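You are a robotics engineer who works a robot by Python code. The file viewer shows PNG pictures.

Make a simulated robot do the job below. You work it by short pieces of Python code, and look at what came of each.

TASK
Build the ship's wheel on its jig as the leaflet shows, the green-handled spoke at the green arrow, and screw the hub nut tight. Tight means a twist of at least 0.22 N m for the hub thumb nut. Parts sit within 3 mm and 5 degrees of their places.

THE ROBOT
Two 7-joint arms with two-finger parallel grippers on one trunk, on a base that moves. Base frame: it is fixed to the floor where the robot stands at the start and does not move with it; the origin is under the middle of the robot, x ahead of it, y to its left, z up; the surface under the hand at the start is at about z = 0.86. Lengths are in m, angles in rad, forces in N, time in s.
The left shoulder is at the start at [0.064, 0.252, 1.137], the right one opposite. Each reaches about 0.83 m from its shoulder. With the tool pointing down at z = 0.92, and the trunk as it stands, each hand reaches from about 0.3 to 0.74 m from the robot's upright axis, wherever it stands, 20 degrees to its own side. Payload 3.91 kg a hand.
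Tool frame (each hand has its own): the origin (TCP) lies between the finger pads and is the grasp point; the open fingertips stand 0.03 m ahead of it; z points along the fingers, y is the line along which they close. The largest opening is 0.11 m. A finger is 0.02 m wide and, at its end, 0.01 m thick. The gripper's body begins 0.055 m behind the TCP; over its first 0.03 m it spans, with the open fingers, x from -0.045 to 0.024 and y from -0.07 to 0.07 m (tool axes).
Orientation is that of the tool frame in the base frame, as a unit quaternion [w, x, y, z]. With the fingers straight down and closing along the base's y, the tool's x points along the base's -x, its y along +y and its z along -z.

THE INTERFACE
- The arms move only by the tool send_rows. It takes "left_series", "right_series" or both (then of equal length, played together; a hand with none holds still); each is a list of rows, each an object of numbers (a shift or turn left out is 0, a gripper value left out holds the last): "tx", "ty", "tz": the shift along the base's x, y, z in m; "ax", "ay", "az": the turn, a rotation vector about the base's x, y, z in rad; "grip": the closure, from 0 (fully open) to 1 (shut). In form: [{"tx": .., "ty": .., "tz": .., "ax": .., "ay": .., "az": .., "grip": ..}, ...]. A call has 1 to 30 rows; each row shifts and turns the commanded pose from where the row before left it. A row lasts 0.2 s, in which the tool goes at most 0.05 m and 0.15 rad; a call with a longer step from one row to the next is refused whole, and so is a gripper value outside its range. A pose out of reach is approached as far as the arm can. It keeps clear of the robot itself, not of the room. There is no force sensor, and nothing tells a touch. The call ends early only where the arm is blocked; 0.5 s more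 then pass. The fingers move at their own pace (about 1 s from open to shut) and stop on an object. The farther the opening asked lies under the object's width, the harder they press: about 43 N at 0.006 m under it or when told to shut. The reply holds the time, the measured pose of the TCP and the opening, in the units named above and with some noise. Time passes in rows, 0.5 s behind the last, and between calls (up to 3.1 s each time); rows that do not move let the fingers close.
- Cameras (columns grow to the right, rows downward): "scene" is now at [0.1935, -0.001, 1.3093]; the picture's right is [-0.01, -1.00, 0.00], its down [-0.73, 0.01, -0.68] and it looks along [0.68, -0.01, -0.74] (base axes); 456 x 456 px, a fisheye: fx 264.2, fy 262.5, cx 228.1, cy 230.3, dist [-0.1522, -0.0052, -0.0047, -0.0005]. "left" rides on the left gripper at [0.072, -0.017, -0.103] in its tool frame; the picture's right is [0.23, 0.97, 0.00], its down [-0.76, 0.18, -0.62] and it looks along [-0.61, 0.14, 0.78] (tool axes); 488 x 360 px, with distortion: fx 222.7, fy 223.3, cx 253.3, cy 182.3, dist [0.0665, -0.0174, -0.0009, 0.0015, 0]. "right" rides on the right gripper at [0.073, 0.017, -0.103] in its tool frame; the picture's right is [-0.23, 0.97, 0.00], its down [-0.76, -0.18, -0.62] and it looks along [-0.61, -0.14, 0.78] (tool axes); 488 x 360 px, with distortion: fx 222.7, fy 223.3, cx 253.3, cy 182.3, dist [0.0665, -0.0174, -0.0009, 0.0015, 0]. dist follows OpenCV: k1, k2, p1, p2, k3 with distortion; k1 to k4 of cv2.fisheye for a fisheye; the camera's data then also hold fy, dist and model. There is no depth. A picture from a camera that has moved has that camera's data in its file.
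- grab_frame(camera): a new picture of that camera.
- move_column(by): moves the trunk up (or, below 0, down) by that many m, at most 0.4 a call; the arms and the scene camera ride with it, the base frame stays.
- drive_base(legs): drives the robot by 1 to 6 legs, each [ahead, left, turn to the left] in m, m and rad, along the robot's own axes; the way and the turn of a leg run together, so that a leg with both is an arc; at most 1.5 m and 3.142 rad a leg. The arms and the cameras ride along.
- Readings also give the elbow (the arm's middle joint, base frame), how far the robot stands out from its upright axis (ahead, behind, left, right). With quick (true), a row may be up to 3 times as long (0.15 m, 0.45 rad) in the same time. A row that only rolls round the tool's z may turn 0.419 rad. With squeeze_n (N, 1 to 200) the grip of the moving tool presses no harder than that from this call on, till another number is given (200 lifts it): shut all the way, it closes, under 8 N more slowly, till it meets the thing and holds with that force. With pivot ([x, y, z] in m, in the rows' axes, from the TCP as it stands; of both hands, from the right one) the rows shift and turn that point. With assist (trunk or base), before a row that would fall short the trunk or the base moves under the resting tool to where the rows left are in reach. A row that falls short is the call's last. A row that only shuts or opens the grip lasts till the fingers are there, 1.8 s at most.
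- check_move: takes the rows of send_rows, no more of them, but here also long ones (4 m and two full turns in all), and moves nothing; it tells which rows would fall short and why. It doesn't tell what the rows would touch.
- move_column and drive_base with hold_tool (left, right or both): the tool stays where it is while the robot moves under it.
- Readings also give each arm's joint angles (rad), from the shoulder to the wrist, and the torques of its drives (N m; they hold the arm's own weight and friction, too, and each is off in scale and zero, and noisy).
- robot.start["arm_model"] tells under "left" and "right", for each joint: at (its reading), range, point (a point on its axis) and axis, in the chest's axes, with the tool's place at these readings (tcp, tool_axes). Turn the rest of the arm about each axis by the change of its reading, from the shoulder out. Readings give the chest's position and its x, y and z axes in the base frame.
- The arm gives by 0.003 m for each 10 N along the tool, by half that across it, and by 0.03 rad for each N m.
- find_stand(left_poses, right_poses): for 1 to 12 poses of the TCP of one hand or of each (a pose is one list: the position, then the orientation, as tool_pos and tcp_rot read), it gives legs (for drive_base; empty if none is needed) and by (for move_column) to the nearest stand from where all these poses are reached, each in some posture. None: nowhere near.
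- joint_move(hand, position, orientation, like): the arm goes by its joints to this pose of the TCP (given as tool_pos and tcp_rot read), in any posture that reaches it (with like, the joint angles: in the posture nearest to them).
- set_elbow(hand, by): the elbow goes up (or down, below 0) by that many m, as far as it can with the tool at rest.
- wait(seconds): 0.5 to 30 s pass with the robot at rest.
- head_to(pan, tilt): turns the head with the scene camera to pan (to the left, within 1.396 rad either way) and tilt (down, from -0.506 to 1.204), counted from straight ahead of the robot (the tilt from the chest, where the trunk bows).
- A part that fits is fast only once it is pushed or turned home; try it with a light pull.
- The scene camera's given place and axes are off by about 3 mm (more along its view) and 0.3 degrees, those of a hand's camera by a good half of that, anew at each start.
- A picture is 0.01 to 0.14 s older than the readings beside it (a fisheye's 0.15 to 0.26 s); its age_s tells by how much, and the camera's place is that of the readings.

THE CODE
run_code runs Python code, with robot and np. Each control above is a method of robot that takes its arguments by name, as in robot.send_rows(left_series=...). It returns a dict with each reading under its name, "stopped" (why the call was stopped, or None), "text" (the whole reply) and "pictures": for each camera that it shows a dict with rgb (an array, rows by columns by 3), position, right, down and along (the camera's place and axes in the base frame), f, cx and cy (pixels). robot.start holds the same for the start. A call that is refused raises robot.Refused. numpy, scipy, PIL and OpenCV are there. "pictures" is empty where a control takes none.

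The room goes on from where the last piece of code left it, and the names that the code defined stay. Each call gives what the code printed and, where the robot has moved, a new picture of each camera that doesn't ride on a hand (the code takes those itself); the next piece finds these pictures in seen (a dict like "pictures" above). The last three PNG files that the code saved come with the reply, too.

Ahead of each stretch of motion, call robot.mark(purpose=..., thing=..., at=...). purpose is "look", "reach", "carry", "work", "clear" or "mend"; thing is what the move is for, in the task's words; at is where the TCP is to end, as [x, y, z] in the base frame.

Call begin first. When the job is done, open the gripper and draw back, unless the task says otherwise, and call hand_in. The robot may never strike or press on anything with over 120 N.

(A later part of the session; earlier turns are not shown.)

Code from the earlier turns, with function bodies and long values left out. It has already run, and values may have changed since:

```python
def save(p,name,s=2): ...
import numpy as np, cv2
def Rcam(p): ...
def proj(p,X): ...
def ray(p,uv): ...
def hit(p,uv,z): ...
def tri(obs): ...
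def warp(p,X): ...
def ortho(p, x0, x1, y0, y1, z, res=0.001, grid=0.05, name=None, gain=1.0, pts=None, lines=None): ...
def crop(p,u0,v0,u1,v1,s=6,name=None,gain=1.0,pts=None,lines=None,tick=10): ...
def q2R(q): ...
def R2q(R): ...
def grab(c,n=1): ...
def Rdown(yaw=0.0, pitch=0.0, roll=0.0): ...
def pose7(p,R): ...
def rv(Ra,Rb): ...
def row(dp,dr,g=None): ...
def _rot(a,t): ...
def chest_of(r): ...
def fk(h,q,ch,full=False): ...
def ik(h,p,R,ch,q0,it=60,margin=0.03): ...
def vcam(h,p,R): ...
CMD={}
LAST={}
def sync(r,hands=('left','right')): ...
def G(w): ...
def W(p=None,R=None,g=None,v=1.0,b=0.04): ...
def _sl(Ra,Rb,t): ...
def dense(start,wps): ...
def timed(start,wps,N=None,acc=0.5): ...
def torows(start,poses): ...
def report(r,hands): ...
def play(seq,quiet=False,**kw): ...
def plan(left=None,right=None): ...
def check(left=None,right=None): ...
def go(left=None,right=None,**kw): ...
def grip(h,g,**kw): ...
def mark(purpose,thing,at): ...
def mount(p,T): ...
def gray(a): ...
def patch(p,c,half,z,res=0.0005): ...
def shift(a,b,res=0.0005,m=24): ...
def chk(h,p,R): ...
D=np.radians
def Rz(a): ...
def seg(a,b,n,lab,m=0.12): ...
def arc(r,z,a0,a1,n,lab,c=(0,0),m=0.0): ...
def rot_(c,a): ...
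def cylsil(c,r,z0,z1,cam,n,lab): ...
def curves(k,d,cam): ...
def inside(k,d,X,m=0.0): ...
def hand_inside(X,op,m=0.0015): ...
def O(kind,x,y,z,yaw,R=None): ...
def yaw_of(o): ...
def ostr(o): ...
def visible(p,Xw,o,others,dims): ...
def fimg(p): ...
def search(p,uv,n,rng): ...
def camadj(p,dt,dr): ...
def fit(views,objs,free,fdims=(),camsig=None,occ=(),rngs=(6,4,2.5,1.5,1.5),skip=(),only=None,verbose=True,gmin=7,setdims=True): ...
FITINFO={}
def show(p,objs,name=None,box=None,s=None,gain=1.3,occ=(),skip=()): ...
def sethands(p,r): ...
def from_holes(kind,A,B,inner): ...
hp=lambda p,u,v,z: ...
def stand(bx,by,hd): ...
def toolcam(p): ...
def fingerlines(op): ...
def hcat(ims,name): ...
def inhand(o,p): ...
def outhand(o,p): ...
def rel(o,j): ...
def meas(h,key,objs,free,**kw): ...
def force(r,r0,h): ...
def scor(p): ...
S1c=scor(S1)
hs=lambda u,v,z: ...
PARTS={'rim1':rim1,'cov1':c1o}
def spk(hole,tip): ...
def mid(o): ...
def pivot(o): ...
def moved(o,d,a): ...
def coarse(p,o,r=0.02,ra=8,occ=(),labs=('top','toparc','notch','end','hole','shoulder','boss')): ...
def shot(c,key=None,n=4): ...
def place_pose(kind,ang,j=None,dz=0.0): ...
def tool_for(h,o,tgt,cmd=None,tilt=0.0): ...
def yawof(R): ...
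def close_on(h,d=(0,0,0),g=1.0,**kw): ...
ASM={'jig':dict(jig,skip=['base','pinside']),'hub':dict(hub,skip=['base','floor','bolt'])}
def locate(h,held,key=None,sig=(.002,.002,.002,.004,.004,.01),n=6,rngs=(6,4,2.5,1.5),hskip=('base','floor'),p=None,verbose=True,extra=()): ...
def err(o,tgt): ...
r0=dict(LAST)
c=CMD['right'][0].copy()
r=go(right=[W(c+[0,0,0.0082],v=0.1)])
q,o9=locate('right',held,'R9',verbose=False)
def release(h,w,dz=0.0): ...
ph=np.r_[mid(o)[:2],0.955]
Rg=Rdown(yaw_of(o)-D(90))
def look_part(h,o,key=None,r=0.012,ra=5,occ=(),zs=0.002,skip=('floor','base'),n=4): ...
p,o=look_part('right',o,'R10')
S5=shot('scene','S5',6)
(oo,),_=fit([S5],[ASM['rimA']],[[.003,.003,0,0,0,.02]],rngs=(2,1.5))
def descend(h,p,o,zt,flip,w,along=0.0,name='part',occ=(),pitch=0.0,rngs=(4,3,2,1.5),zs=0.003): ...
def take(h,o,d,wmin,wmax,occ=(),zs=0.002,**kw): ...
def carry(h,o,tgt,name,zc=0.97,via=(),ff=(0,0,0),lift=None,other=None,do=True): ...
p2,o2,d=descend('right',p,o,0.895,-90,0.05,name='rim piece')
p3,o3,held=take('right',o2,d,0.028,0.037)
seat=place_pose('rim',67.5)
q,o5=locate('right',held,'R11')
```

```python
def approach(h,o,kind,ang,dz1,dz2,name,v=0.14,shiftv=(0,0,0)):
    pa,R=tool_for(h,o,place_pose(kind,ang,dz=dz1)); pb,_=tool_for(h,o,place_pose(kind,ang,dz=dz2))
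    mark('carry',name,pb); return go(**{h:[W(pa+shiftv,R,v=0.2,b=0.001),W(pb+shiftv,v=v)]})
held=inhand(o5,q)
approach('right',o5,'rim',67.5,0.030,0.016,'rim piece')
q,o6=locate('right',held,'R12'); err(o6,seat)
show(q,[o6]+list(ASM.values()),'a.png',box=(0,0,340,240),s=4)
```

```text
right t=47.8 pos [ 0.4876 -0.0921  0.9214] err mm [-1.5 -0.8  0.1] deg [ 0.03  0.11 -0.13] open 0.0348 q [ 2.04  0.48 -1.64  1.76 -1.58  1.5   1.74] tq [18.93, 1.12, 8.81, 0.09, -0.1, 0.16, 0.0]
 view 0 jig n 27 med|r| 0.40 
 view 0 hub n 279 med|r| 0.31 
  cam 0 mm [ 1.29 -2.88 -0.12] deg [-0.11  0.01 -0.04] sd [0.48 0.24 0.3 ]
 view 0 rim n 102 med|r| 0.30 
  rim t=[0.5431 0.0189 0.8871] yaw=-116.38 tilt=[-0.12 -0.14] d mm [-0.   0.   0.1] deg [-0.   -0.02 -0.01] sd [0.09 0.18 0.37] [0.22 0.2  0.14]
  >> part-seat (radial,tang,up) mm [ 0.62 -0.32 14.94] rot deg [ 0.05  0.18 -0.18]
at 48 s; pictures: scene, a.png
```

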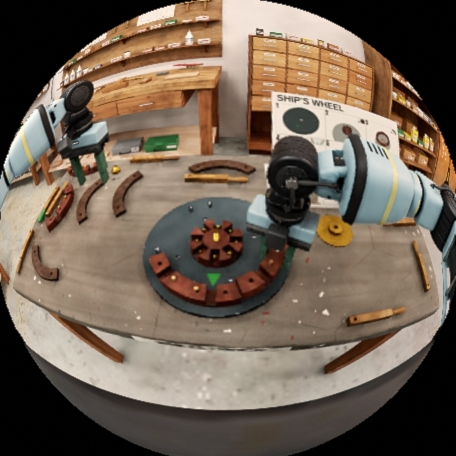

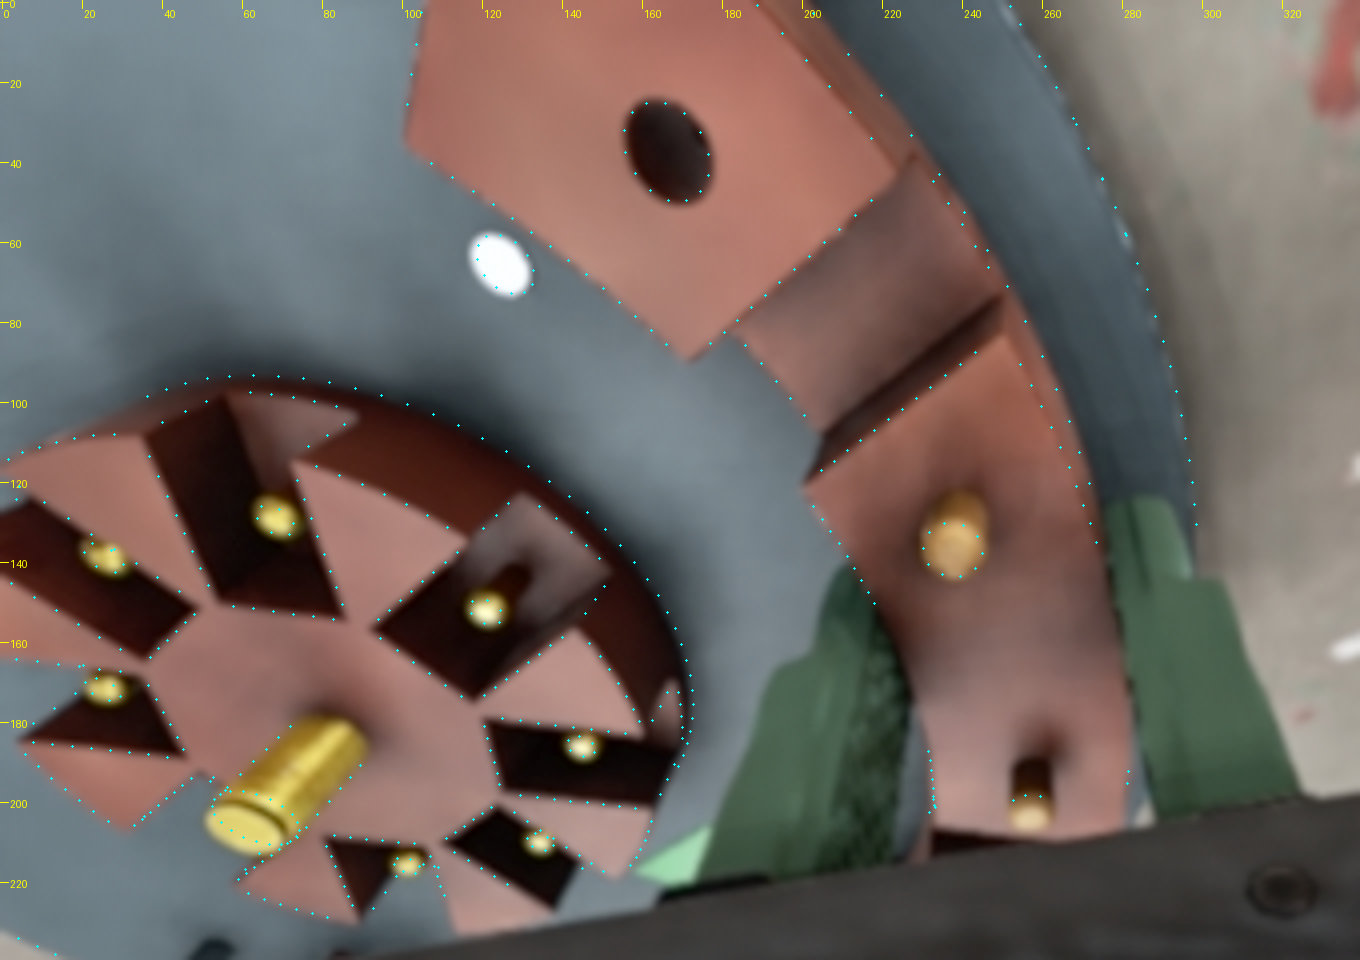

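```python
def seat_it(h,o,held,kind,ang,dz1,over,name,key=None,v=0.09,shiftv=(0,0,0),**kw):
    r0=dict(LAST); pa,R=tool_for(h,o,place_pose(kind,ang,dz=dz1)); pb,_=tool_for(h,o,place_pose(kind,ang))
    mark('work',name,pb)
    r=go(**{h:[W(pa+shiftv,R,v=0.08,b=0.0005),W(pb+shiftv+[0,0,-over],v=v)]}); F=force(r,r0,h); print('  F',F)
    q,o=locate(h,held,key,verbose=False,**kw); d,e=err(o,place_pose(kind,ang))
    return q,o,d,e,r0
held=inhand(o6,q)
q,o7,d,e,r0=seat_it('right',o6,held,'rim',67.5,0.0138,0.005,'rim piece','R13')
assert d[2]<2.0 and np.abs(e[:2]).max()<1.2
c=CMD['right'][0].copy()
mark('clear','rim piece',c+[0,0,0.06]); release('right',0.052,0.005)
ASM['rimB']=dict(seat,skip=['base','floor','pin'])
o=PARTS['s1']; ph=np.r_[mid(o)[:2],0.955]; Rg=Rdown(yaw_of(o))
mark('reach','spoke',ph)
go(right=[W(c+[0,0,0.07],v=0.7,b=0.03),W(ph+[0,0,0.012],Rg,G(0.04),b=0.012),W(ph)])
p,o=look_part('right',o,'R14',zs=0.0007,n=6); show(p,[o],'a.png',box=(100,0,400,230),s=4)
S6=shot('scene','S6',6); (oo,),_=fit([S6],[ASM['rimB']],[[.003,.003,0,0,0,.02]],rngs=(2,1.5)); err(oo,seat); show(S6,list(ASM.values()),'b.png')
```

```text
right t=49.2 pos [ 0.4893 -0.0926  0.9068] err mm [-0.4 -1.8  5.4] deg [-0.09  0.14 -0.31] open 0.0348 q [ 2.01  0.47 -1.65  1.75 -1.61  1.48  1.74] tq [11.84, 0.4, 4.59, 0.84, 0.19, -0.35, 0.15]
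  F [ -1.76   2.33 -14.78   0.14  -0.13  -0.14]
  >> part-seat (radial,tang,up) mm [-0.29 -0.05  0.69] rot deg [ 0.01 -0.   -0.17]
right t=49.9 pos [ 0.4886 -0.091   0.9055] err mm [-1.1 -0.2 -0.9] deg [-0.2   0.16 -0.31] open 0.0518 q [ 2.01  0.47 -1.65  1.75 -1.61  1.48  1.74] tq [17.76, 1.34, 8.7, -0.33, 0.02, 0.02, 0.1]
right t=54.3 pos [ 0.3425 -0.2923  0.9536] err mm [-2.3 -1.6 -1.4] deg [-0.17 -0.32 -0.19] open 0.04 q [ 2.02  1.27 -1.54  2.42 -1.57  1.58 -0.36] tq [9.92, 1.25, 7.52, -0.27, -0.05, 0.19, 0.0]
  coarse 14.0 [-2. -1.] -2.0
 view 0 spoke n 112 med|r| 0.23 {'top': 80, 'hole': 16, 'shoulder': 8, 'end': 8}
  spoke t=[ 0.3455 -0.2462  0.8597] yaw=-92.83 tilt=[0. 0.] d mm [ 0.7  0.6 -0.3] deg [0.   0.   2.22] sd [0.11 0.16 0.5 ] [0.   0.   0.15]
  in tool mm [-0.2  1.2 95.4] tcp-cmd [-3.1  0.1  0.1]
 view 0 rim n 208 med|r| 0.19 
  rim t=[0.5428 0.0199 0.8718] yaw=-116.10 tilt=[0. 0.] d mm [-0.3  0.3  0. ] deg [0.  0.  0.1] sd [0.27 0.21 0.  ] [0.   0.   0.21]
  >> part-seat (radial,tang,up) mm [-0.15 -0.45  0.  ] rot deg [0.  0.  0.1]
at 54 s; pictures: scene, a.png, b.png
```

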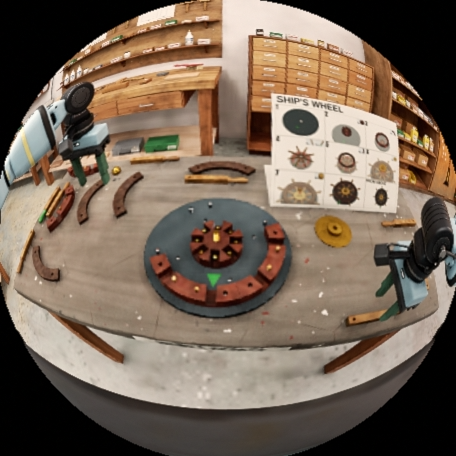

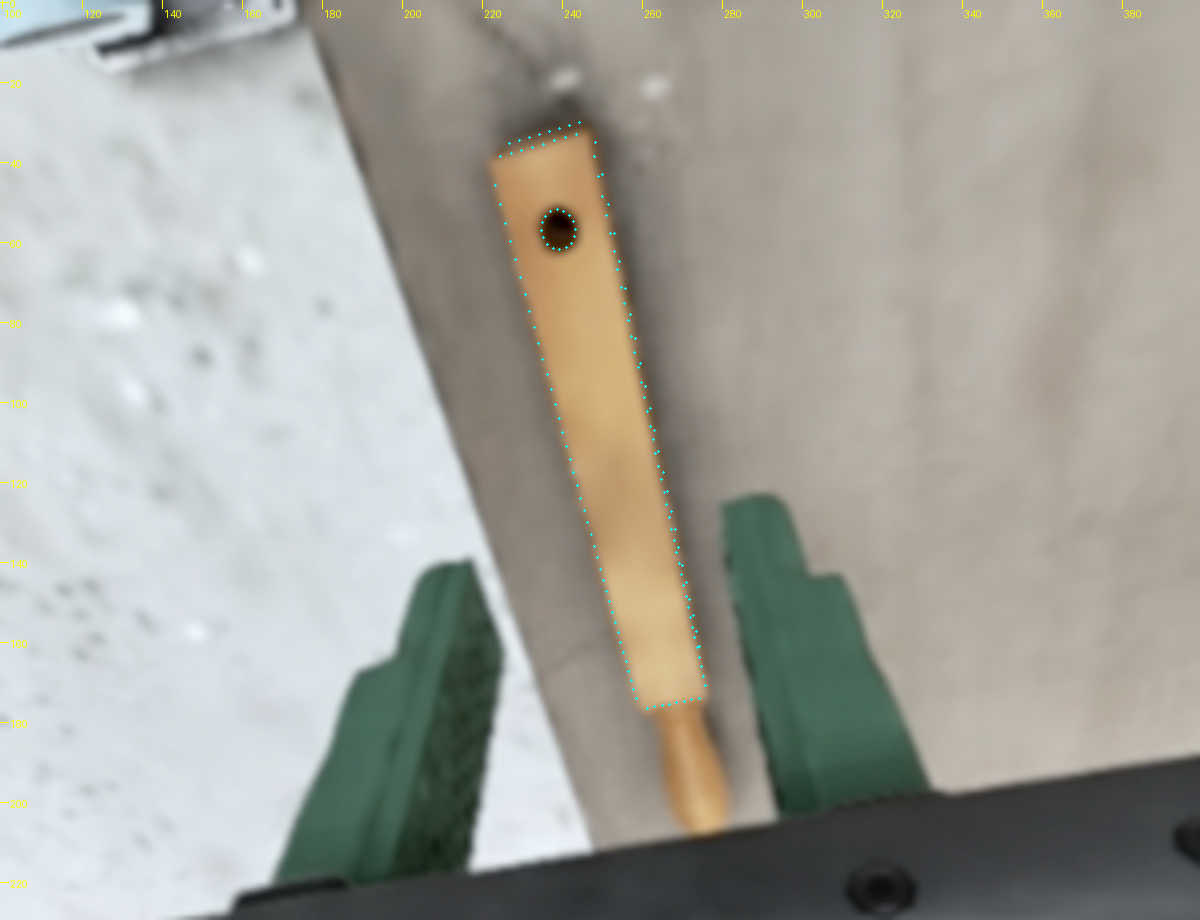

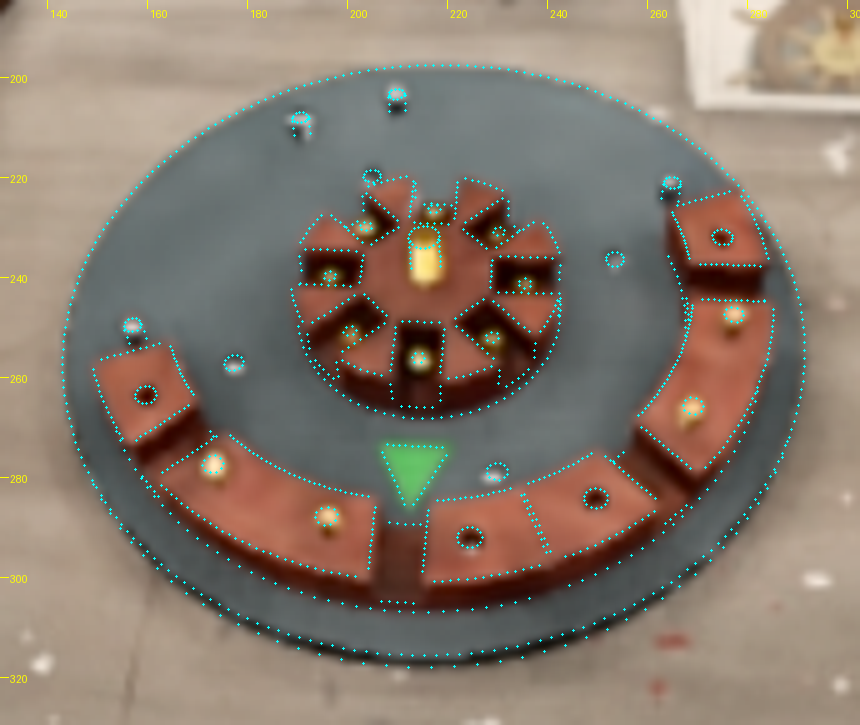

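```python
p2,o2,d=descend('right',p,o,0.892,0,0.036,name='spoke',zs=0.0007)
(oo,),_=fit([p,p2],[o2],[[.002,.002,.001,0,0,.02]],[('spoke',k) for k in ['w','e','L','hr']],camsig=[[.001,.001,.0007,0,0,.003]]*2,skip=['base'],rngs=(3,2,1.5))
p3,o3,heldR=take('right',o2,d,0.013,0.021,zs=0.0007); oR=o3; cmdR=(CMD['right'][0].copy(),CMD['right'][1].copy())
show(p3,[o3],'a.png',box=(120,0,400,230),s=3)
```

```text
right t=55.4 pos [ 0.3456 -0.2929  0.8912] err mm [-0.8 -1.7 -0.8] deg [-0.17 -0.32 -0.41] open 0.036 q [ 1.87  1.25 -1.62  2.4  -1.76  1.47 -0.36] tq [10.16, 3.25, 7.12, 0.95, 0.02, 0.05, 0.0]
 view 0 spoke n 86 med|r| 0.40 
  spoke t=[ 0.3457 -0.2461  0.8595] yaw=-92.83 tilt=[0. 0.] d mm [ 0.2  0.1 -0.2] deg [ 0.  0. -0.] sd [0.18 0.14 0.61] [0.   0.   0.21]
  grasp point in tool mm [ 0.5 -1.  32.8]
 view 0 spoke n 112 med|r| 0.14 
 view 1 spoke n 88 med|r| 0.25 
  spoke t=[ 0.3456 -0.2462  0.8594] yaw=-92.93 tilt=[0. 0.] d mm [-0.1 -0.1 -0. ] deg [ 0.   0.  -0.1] sd [0.7  0.7  0.96] [0.   0.   0.17]
  cam 0 mm [ 0.12  0.11 -0.03] deg [ 0.    0.   -0.04] sd [0.68 0.67 0.67]
  cam 1 mm [-0.1  -0.08  0.05] deg [0.   0.   0.05] sd [0.68 0.68 0.64]
  dims {'spoke.w': (np.float64(0.01746), np.float64(0.00018)), 'spoke.e': (np.float64(0.01255), np.float64(0.00018)), 'spoke.L': (np.float64(0.10791), np.float64(0.00085)), 'spoke.hr': (np.float64(0.00347), np.float64(0.0001))}
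right t=56.1 pos [ 0.3437 -0.2925  0.8914] err mm [-1.7 -1.4 -0.6] deg [-0.09 -0.24  0.24] open 0.0169 q [ 1.87  1.26 -1.62  2.4  -1.76  1.47 -0.37] tq [9.43, 2.16, 7.34, 0.98, -0.01, 0.09, -0.01]
 view 0 spoke n 59 med|r| 0.19 
  spoke t=[ 0.344  -0.2461  0.8596] yaw=-92.64 tilt=[0. 0.] d mm [-1.5 -0.   0.2] deg [0.   0.   0.19] sd [0.2  0.13 0.59] [0.   0.   0.23]
  held in tool mm [ 0.7 -0.5 32.7]
at 56 s; pictures: scene, g.png, a.png
```

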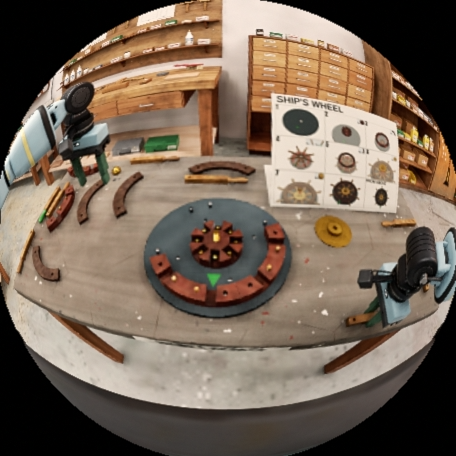

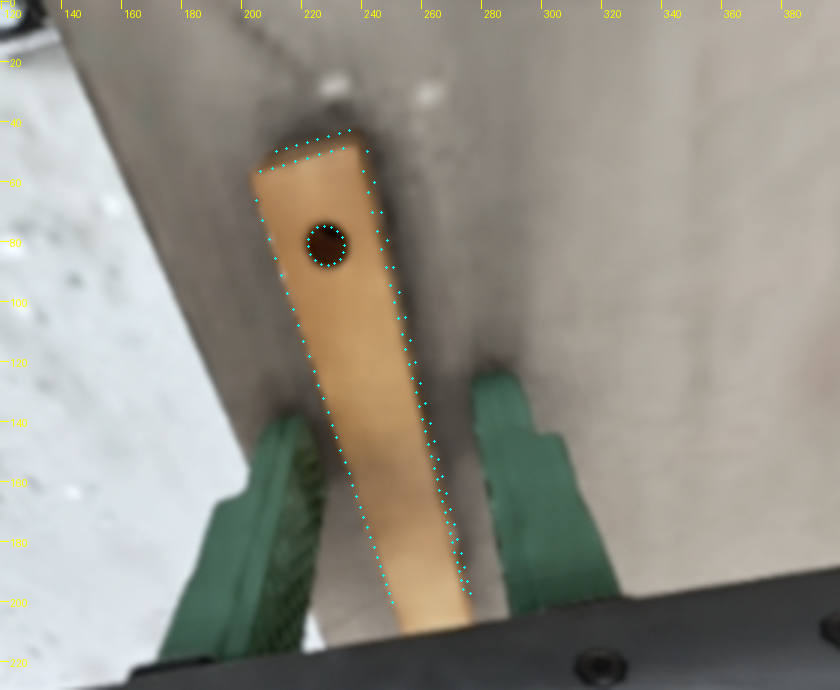

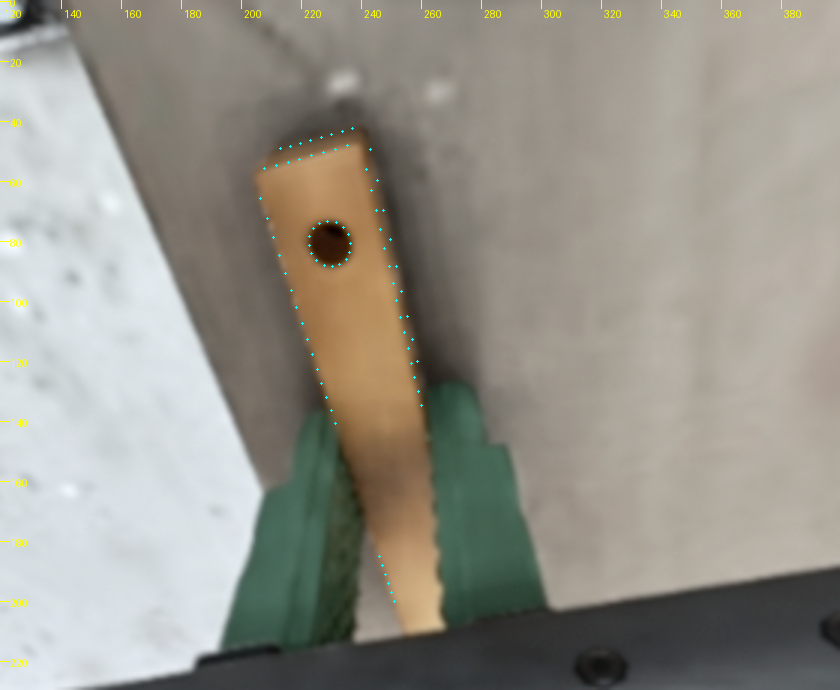

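```python
c=CMD['right'][0].copy(); pw=[0.47,-0.25,0.985]
mark('carry','spoke',pw)
go(right=[W(np.r_[c[:2],0.96],v=0.7,b=0.04),W(pw,Rdown(D(-110)))])
def leg_to(x,y,hd):
    x0,y0,h0=LAST['robot x, y, heading']; th=hd-h0; d=Rz(-h0)[:2,:2]@np.array([x-x0,y-y0])
    if abs(th)>1e-3: d=np.linalg.solve(np.array([[np.sin(th),-(1-np.cos(th))],[1-np.cos(th),np.sin(th)]])/th,d)
    return [float(d[0]),float(d[1]),float(th)]
lg=leg_to(0.175,0.076,D(-22)); print(lg)
mark('reach','rim piece',CMD['left'][0])
r=robot.drive_base(legs=[lg],hold_tool='both'); LAST.clear(); LAST.update(r); print(r['text']); report(r,['left','right'])
ch=chest_of(r); print('shoulders',[np.round(ch[0]+ch[1]@[0.02,s*0.252,0],3) for s in(1,-1)])
```

```text
right t=58.0 pos [ 0.4692 -0.2521  0.9843] err mm [-0.8 -2.1 -0.7] deg [-0.03 -0.16 -0.2 ] open 0.0169 q [ 2.11  0.93 -1.53  1.96 -1.5   1.64 -0.18] tq [15.36, 1.47, 8.82, -0.83, -0.01, 0.17, 0.04]
[0.1545502723286802, 0.10631901832773635, -0.3849724354387525]
clock: 62.2
left_tool_pos: [0.6025, 0.279, 1.0493]
left_tcp_rot: [-0.001, 0.03, 1.0, 0.001]
left_opening: 0.0563
left_joint angles: [2.271, 1.457, -1.426, 2.384, 1.873, -1.812, 1.297]
left_joint torques: [6.64, -2.66, 4.58, -2.23, 0.09, -0.14, -0.06]
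left_elbow: [0.5117, 0.5629, 1.1574]
right_tool_pos: [0.4711, -0.2525, 0.9849]
right_tcp_rot: [0.0, 0.821, 0.57, 0.001]
right_opening: 0.0169
right_joint angles: [2.091, 0.853, -1.51, 2.206, -1.48, 1.632, -0.244]
right_joint torques: [14.78, 1.35, 8.08, -0.93, 0.0, 0.08, 0.06]
right_elbow: [0.2703, -0.4857, 1.1534]
trunk travel left (down, up): [-0.402, 0.113]
robot x, y, heading: [0.1737, 0.0718, -0.389]
stands out: [0.456, 0.29, 0.647, 0.549]
chest position: [0.2158, 0.0577, 1.1471]
chest axes: [[0.8271, -0.3384, -0.4487], [0.3787, 0.9255, 0.0001], [0.4153, -0.17, 0.8937]]
head pan, tilt: [-0.012, 0.826]
left t=62.2 pos [0.6025 0.279  1.0493] err mm [ 2.5 -1.  -0.7] deg [ 0.12  0.11 -0.44] open 0.0563 q [ 2.27  1.46 -1.43  2.38  1.87 -1.81  1.3 ] tq [6.64, -2.66, 4.58, -2.23, 0.09, -0.14, -0.06]
right t=62.2 pos [ 0.4711 -0.2525  0.9849] err mm [ 1.1 -2.5 -0.1] deg [ 0.07 -0.09 -0.46] open 0.0169 q [ 2.09  0.85 -1.51  2.21 -1.48  1.63 -0.24] tq [14.78, 1.35, 8.08, -0.93, 0.0, 0.08, 0.06]
shoulders [array([0.328, 0.284, 1.138]), array([ 0.137, -0.182,  1.138])]
at 62 s; pictures: scene
```

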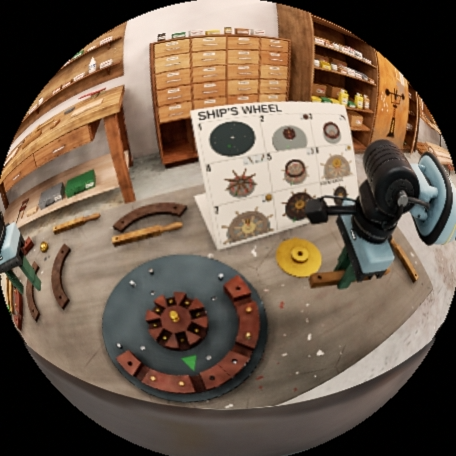

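```python
for h in CMD:
    CMD[h][1]=Rz(D(-0.35))@CMD[h][1]
CMD['left'][0]=CMD['left'][0]+[0.002,-0.0005,0]; CMD['right'][0]=CMD['right'][0]+[0.0015,-0.0005,0]
mark('look','jig',CMD['left'][0])
r=robot.head_to(pan=0.55,tilt=0.98); LAST.update({k:v for k,v in r.items() if k!='pictures'})
def seqcheck(h,pts):
    "pts: list of (pos,yaw deg unwrapped); first relative to the present yaw"
    rows=[];p=CMD[h][0];y=yawof(CMD[h][1]); q=np.array(LAST[h+'_joint angles']); ch=chest_of(LAST); Q=[]
    y=y+360*round((pts[0][1]-y)/360) if False else y
    for P,Y in pts:
        n=max(1,int(np.ceil(abs(Y-y)/90)))
        for k in range(n): rows.append(row((np.array(P)-p)/n,[0,0,D(Y-y)/n]))
        for t in np.linspace(0,1,12)[1:]: q,e=ik(h,p+(np.array(P)-p)*t,Rdown(D(y+(Y-y)*t)),ch,q)
        Q.append(np.r_[np.round(q,2),round(e,4)]); p=np.array(P);y=Y
    print(robot.check_move(**{h+'_series':rows})['text']); print(np.array(Q))
P334=np.r_[pivot(place_pose('rim',157.5))[:2],0.907]; P64=np.r_[pivot(place_pose('rim',247.5))[:2],0.907]; print(P334,P64)
m3=np.r_[mid(PARTS['rim3'])[:2],0.895]; m4=np.r_[mid(PARTS['rim4'])[:2],0.895]
seqcheck('left',[(m3,-3),(P334,64),(m4,-94),(P64,-206)])
seqcheck('left',[(m4,-94),(P64,-206),(m3,-183),(P334,-116)])
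seqcheck('left',[(m4,86),(P64,-26),(m3,-3),(P334,64)])
```

```text
[ 0.6554573  -0.03568823  0.907     ] [0.59848823 0.1316573  0.907     ]
every row is in reach
[[ 2.04    1.79   -1.73    1.85    1.53   -1.42    0.39    0.    ]
 [ 2.02    0.44   -1.67    1.73    1.54   -1.47    2.8     0.    ]
 [ 1.98    1.16   -1.7     0.77    1.69   -1.43   -1.65    0.0001]
 [ 2.04    0.95   -1.72    2.31    1.47   -1.46   -1.84    0.    ]]
every row is in reach
[[ 1.95  1.16 -1.64  0.77  1.66 -1.44 -1.65  0.  ]
 [ 1.99  0.95 -1.67  2.31  1.46 -1.49 -1.85  0.  ]
 [ 1.99  1.79 -1.7   1.85  1.53 -1.41 -2.75  0.  ]
 [ 1.99  0.44 -1.63  1.73  1.51 -1.5  -0.34  0.  ]]
every row is in reach
[[ 1.96  1.16 -1.66  0.77  1.66 -1.44  1.49  0.  ]
 [ 2.    0.95 -1.68  2.31  1.46 -1.48  1.3   0.  ]
 [ 2.01  1.79 -1.71  1.85  1.53 -1.41  0.39  0.  ]
 [ 2.    0.44 -1.64  1.73  1.52 -1.49  2.8   0.  ]]
at 64 s; pictures: scene
```

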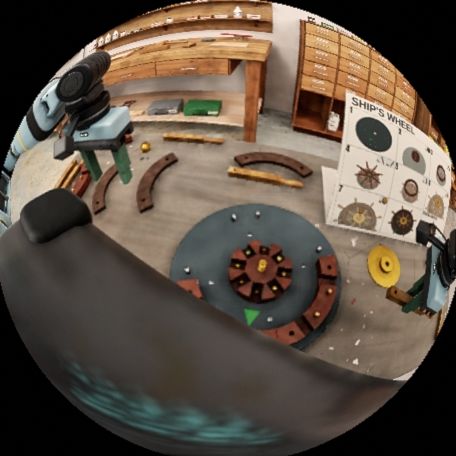

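```python
o=PARTS['rim3']; ph=np.r_[mid(o)[:2],0.96]; Rg=Rdown(yaw_of(o)+D(90))
mark('reach','rim piece',ph)
go(left=[W(ph+[0,-0.01,0.03],Rg,G(0.056),b=0.03),W(ph)])
p,o=look_part('left',o,'L10'); 
for k in ['s6','s7','cov2','cov3']:
    (PARTS[k],),_=fit([p],[coarse(p,PARTS[k],0.008,4,[o])],[[.004,.004,0,0,0,.03]],skip=['base'],rngs=(3,2,1.5),occ=[o])
show(p,[o]+[PARTS[k] for k in ['s6','s7','cov2','cov3']],'a.png',box=(0,0,488,230),s=3)
```

```text
left t=65.6 pos [0.6975 0.5039 0.9592] err mm [-0.8 -0.4 -0.8] deg [ 0.12  0.23 -0.13] open 0.0563 q [ 2.05  1.81 -1.54  1.86  1.58 -1.62  0.39] tq [3.57, -0.03, 6.92, -1.15, -0.03, -0.13, -0.16]
  coarse 13.0 [-1.  0.] -1.0
 view 0 rim n 209 med|r| 0.21 {'notch': 48, 'end': 9, 'top': 104, 'hole': 28, 'pin': 20}
  rim t=[0.7045 0.629  0.8613] yaw=-93.70 tilt=[0. 0.] d mm [-0.8 -0.1  1.3] deg [0.   0.   0.61] sd [0.14 0.09 0.29] [0.  0.  0.1]
  in tool mm [ 0.2 -0.7 99.4] tcp-cmd [-1.4 -0.   0.7]
  coarse 14.0 [ 3. -6.] -4.0
 view 0 spoke n 63 med|r| 0.12 
  spoke t=[0.6766 0.5814 0.86  ] yaw=-3.88 tilt=[0. 0.] d mm [1.7 2.3 0. ] deg [0.   0.   3.42] sd [0.16 0.31 0.  ] [0.   0.   0.44]
  coarse 14.0 [-7. -5.] -4.0
 view 0 spoke n 51 med|r| 0.09 
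  spoke t=[0.8006 0.6149 0.86  ] yaw=177.81 tilt=[0. 0.] d mm [1.7 2.  0. ] deg [0.  0.  2.9] sd [0.36 0.26 0.  ] [0.   0.   0.45]
  coarse 12.4 [-2. -4.] 0.0
 view 0 cover n 93 med|r| 0.38 
  cover t=[0.7242 0.3056 0.86  ] yaw=88.92 tilt=[0. 0.] d mm [-1.1  0.6  0. ] deg [ 0.    0.   -0.17] sd [0.32 0.15 0.  ] [0.   0.   0.21]
  coarse 6.3 [8. 8.] -4.0
 view 0 cover n 26 med|r| 0.62 
  cover t=[0.7422 0.1871 0.86  ] yaw=82.02 tilt=[0. 0.] d mm [ 0.4 -0.9  0. ] deg [0.   0.   0.23] sd [2.82 0.51 0.  ] [0.   0.   1.25]
at 66 s; pictures: scene, a.png
```

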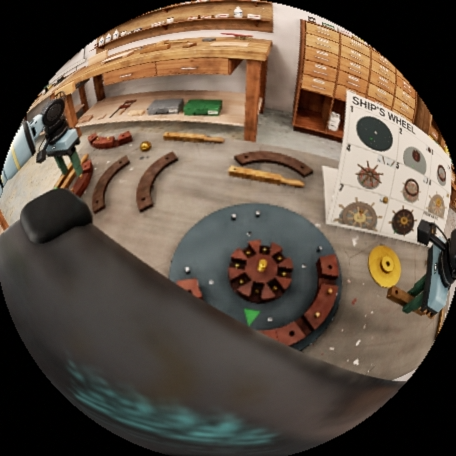

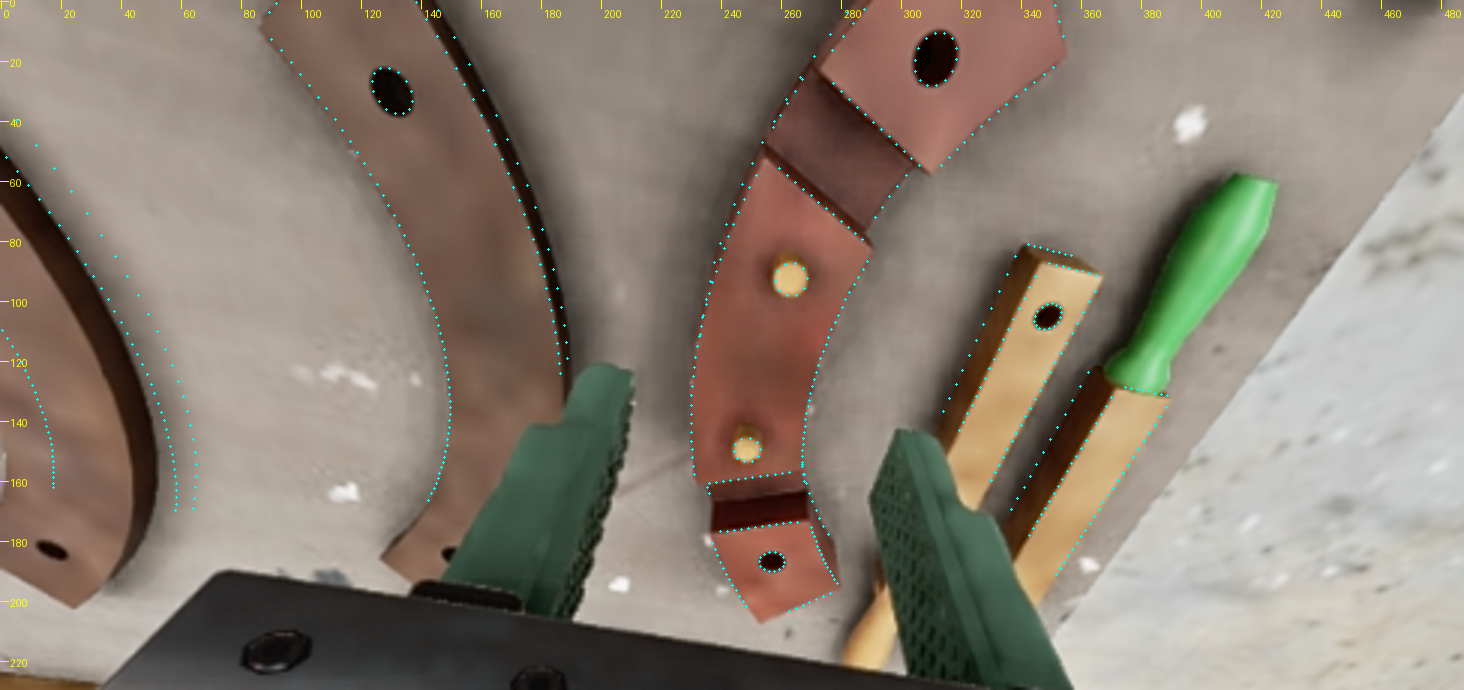

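```python
S7=shot('scene','S7',6)
crop(S7,310,80,430,250,6,name='a.png')
PARTS['cov3']=O('cover',0.739,0.177,0.86,D(85.8))
A=list(ASM.values())
S7['mask']=np.zeros((456,456),bool); vv,uu=np.mgrid[:456,:456]; S7['mask']=vv>(222+(uu-88)*0.605-3)
_,(S7c,)=fit([S7],A,[[0]*6]*len(A),camsig=[[.004,.004,.004,.004,.004,.004]],rngs=(3,2,1.5))
for k in ['cov2','cov3','cov4','rim4','s4','s5']:
    print(k); (PARTS[k],),_=fit([S7c],[PARTS[k]],[[.004,.004,0,0,0,.02]],skip=['base','pin','floor'],rngs=(2,1.5))
show(S7c,A+[PARTS[k] for k in ['cov2','cov3','cov4','rim4','s4','s5','nut','cap']],'b.png',box=(70,115,420,355),s=4,skip=['base'])
```

```text
view 0 jig n 273 med|r| 0.21 
 view 0 hub n 327 med|r| 0.22 
 view 0 rim n 14 med|r| 0.32 
 view 0 rim n 197 med|r| 0.18 
  cam 0 mm [2.36 0.72 2.33] deg [-0.16  0.23 -0.03] sd [0.8  0.91 0.69]
cov2
 view 0 cover n 188 med|r| 0.13 
  cover t=[0.7259 0.3071 0.86  ] yaw=89.08 tilt=[0. 0.] d mm [1.3 1.5 0. ] deg [0.   0.   0.16] sd [0.59 0.3  0.  ] [0.   0.   0.33]
cov3
 view 0 cover n 188 med|r| 0.11 
  cover t=[0.7393 0.1779 0.86  ] yaw=85.42 tilt=[0. 0.] d mm [1.1 0.8 0. ] deg [ 0.    0.   -0.38] sd [0.51 0.23 0.  ] [0.   0.   0.27]
cov4
 view 0 cover n 187 med|r| 0.17 
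  cover t=[0.7405 0.0154 0.86  ] yaw=-3.18 tilt=[0. 0.] d mm [-2.3  0.   0. ] deg [0.   0.   0.25] sd [0.32 0.5  0.  ] [0.   0.   0.32]
rim4
 view 0 rim n 148 med|r| 0.13 
  rim t=[1.0123 0.5175 0.86  ] yaw=176.21 tilt=[0. 0.] d mm [-3. -2.  0.] deg [0.   0.   0.12] sd [0.56 0.65 0.  ] [0.   0.   0.59]
s4
 view 0 spoke n 108 med|r| 0.22 
  spoke t=[0.7896 0.1005 0.86  ] yaw=-94.09 tilt=[0. 0.] d mm [-1.5 -1.4  0. ] deg [ 0.    0.   -0.43] sd [0.38 0.54 0.  ] [0.   0.   0.54]
s5
 view 0 spoke n 110 med|r| 0.23 
  spoke t=[0.9174 0.3093 0.86  ] yaw=-93.68 tilt=[0. 0.] d mm [-5.7 -0.7  0. ] deg [ 0.    0.   -0.22] sd [0.54 0.86 0.  ] [0.   0.   0.72]
at 66 s; pictures: a.png, b.png
```

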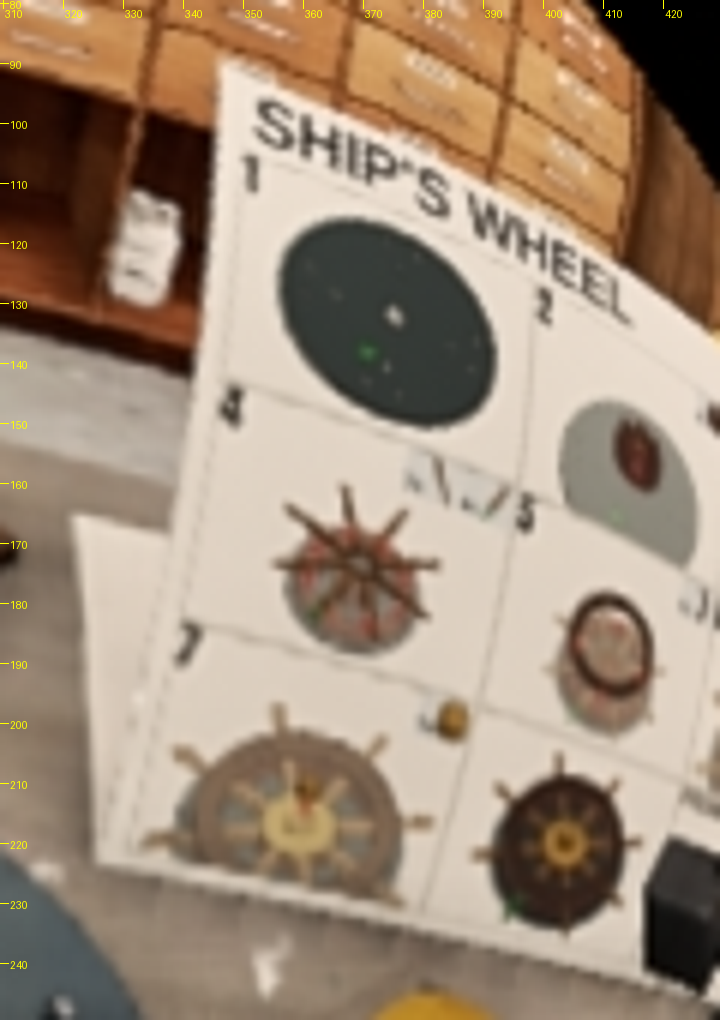

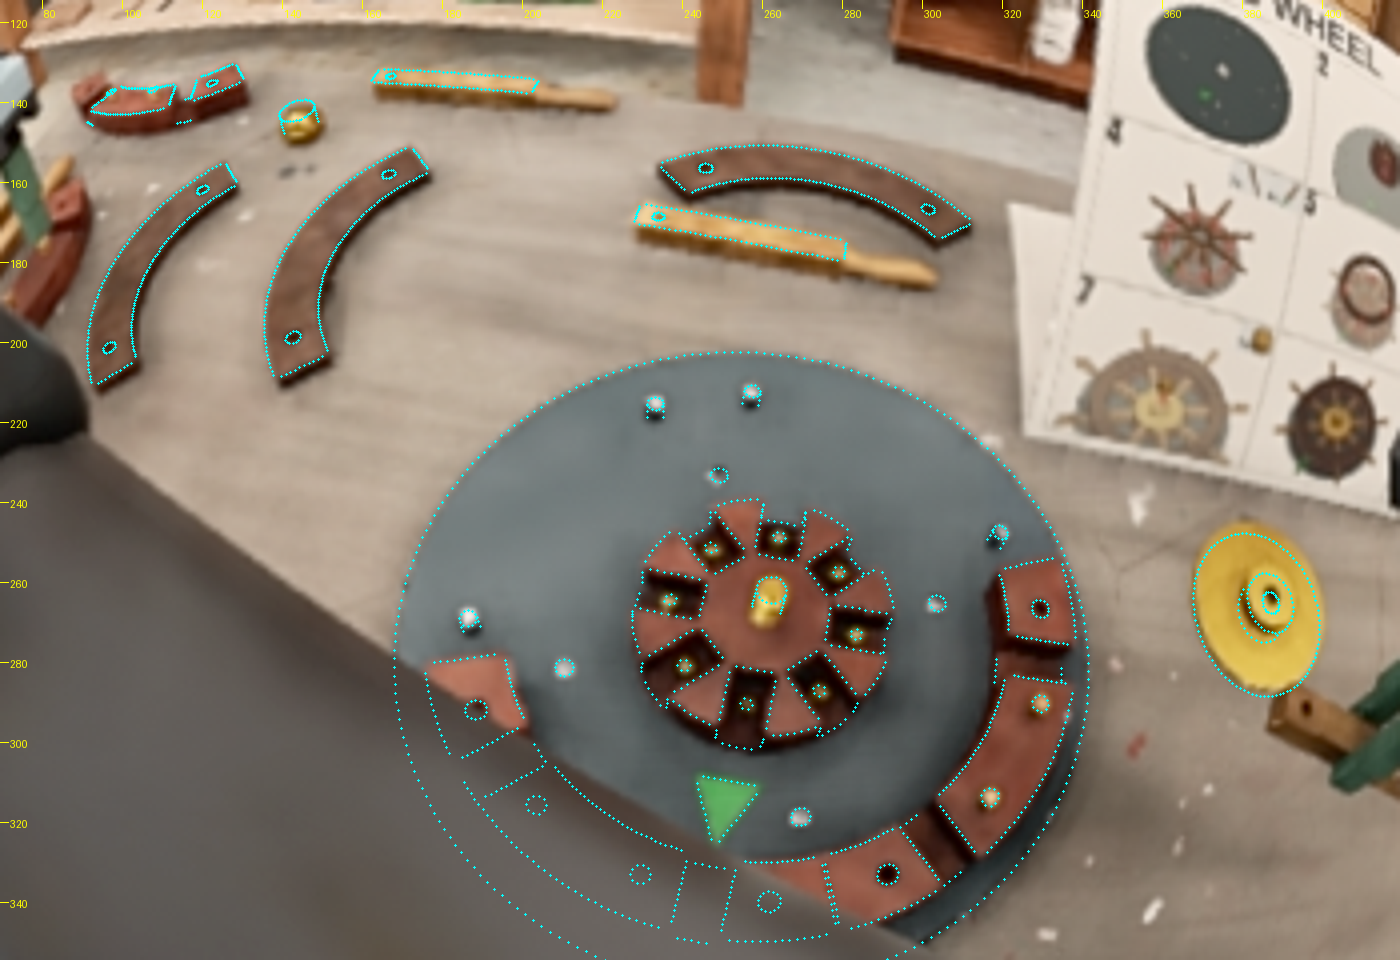

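```python
TL,_=tri([(S1c,(270.8,92.2)),(S7c,(346,88.7))]); BL,_2=tri([(S1c,(269.7,204.5)),(S7c,(325.3,222.8))]); print(TL,_,BL,_2)
BR=hit(S1c,(395.8,212),BL[2]); print(BR)
def leaf_clear(h,p,R):
    s=1 if h=='right' else -1
    pts=[(x,y,z) for x in(-0.045,0.024) for y in(-0.068,0,0.068) for z in(-0.055,-0.12)]+[(0.072+a,s*0.017+b,-0.103+c) for a in(-.02,.025) for b in(-.02,.02) for c in(-.03,.01)]+[(a,b,-0.19) for a in(-.055,.055) for b in(-.055,.055)]+[(0,b,0.03) for b in(-.04,.04)]
    X=np.array(pts)@R.T+p; u,v=np.meshgrid(np.linspace(0,1,90),np.linspace(0,1,70)); Y=BL+u.reshape(-1,1)*(BR-BL)+v.reshape(-1,1)*(TL-BL)
    return round(float(np.linalg.norm(X[:,None]-Y[None],axis=-1).min()),3)
cl=leaf_clear('left',P334,Rdown(D(64))); print('clear',cl); assert cl>0.015
p2,o2,d=descend('left',p,o,0.895,90,0.05,name='rim piece')
p3,o3,held=take('left',o2,d,0.028,0.037)
seat=place_pose('rim',157.5)
carry('left',o3,place_pose('rim',157.5,dz=0.034),'rim piece',zc=0.965)
q,o5=locate('left',held,'L11'); err(o5,seat)
show(q,[o5]+list(ASM.values()),'a.png',box=(0,0,488,240),s=3)
```

```text
[ 0.84379741 -0.12079805  1.12251781] [array([ 0.3 , -0.67]), array([-0.4 ,  0.67])] [ 0.68093853 -0.11099259  0.86482232] [array([-0.09,  0.06]), array([ 0.11, -0.05])]
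[ 0.66451508 -0.53223725  0.86482232]
clear 0.041
left t=67.0 pos [0.6967 0.5046 0.8933] err mm [-1.1  0.4 -1.7] deg [ 0.24  0.22 -0.2 ] open 0.0504 q [ 2.04  1.79 -1.74  1.84  1.52 -1.42  0.38] tq [5.03, 0.59, 6.94, -0.31, 0.07, -0.15, 0.0]
 view 0 rim n 123 med|r| 0.23 
  rim t=[0.7049 0.6287 0.8616] yaw=-93.73 tilt=[0. 0.] d mm [ 0.4 -0.2  0.3] deg [ 0.    0.   -0.03] sd [0.11 0.09 0.28] [0.  0.  0.1]
  grasp point in tool mm [ 0.1 -1.1 33.8]
left t=67.9 pos [0.6967 0.5031 0.8945] err mm [-1.   0.  -0.5] deg [ 0.12  0.23 -0.2 ] open 0.0348 q [ 2.04  1.79 -1.74  1.85  1.52 -1.42  0.38] tq [3.29, 0.15, 6.34, -0.11, 0.11, -0.1, -0.03]
 view 0 rim n 100 med|r| 0.27 
  rim t=[0.7066 0.6281 0.8612] yaw=-94.35 tilt=[0. 0.] d mm [ 0.3 -0.6 -0.4] deg [ 0.    0.   -0.63] sd [0.1  0.12 0.31] [0.   0.   0.11]
  held in tool mm [ 0.3 -0.6 33.4]
  to [ 0.656  -0.0353  0.9396] yaw 64.5
left 16 rows: every row is in reach
left t=71.5 pos [ 0.657  -0.0351  0.94  ] err mm [1.  0.2 0.4] deg [-0.28  0.23 -0.03] open 0.0346 q [ 2.08  0.45 -1.64  1.74  1.6  -1.51  2.81] tq [19.82, 0.17, 7.12, -0.59, 0.02, 0.09, -0.09]
 view 0 jig n 23 med|r| 0.63 
 view 0 hub n 305 med|r| 0.17 
 view 0 rim n 17 med|r| 0.62 
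 view 0 rim n 2 med|r| 0.50 
  cam 0 mm [ 0.45 -1.29 -0.06] deg [ 0.03 -0.09 -0.34] sd [0.42 0.36 0.37]
 view 0 rim n 100 med|r| 0.28 
  rim t=[0.5458 0.0183 0.9078] yaw=-26.42 tilt=[-0.07 -0.02] d mm [0.1 0.  0.6] deg [-0.01 -0.   -0.13] sd [0.12 0.13 0.37] [0.22 0.21 0.13]
  >> part-seat (radial,tang,up) mm [ 2.83 -0.46 36.16] rot deg [ 0.05 -0.05 -0.22]
at 71 s; pictures: scene, g.png, a.png
```

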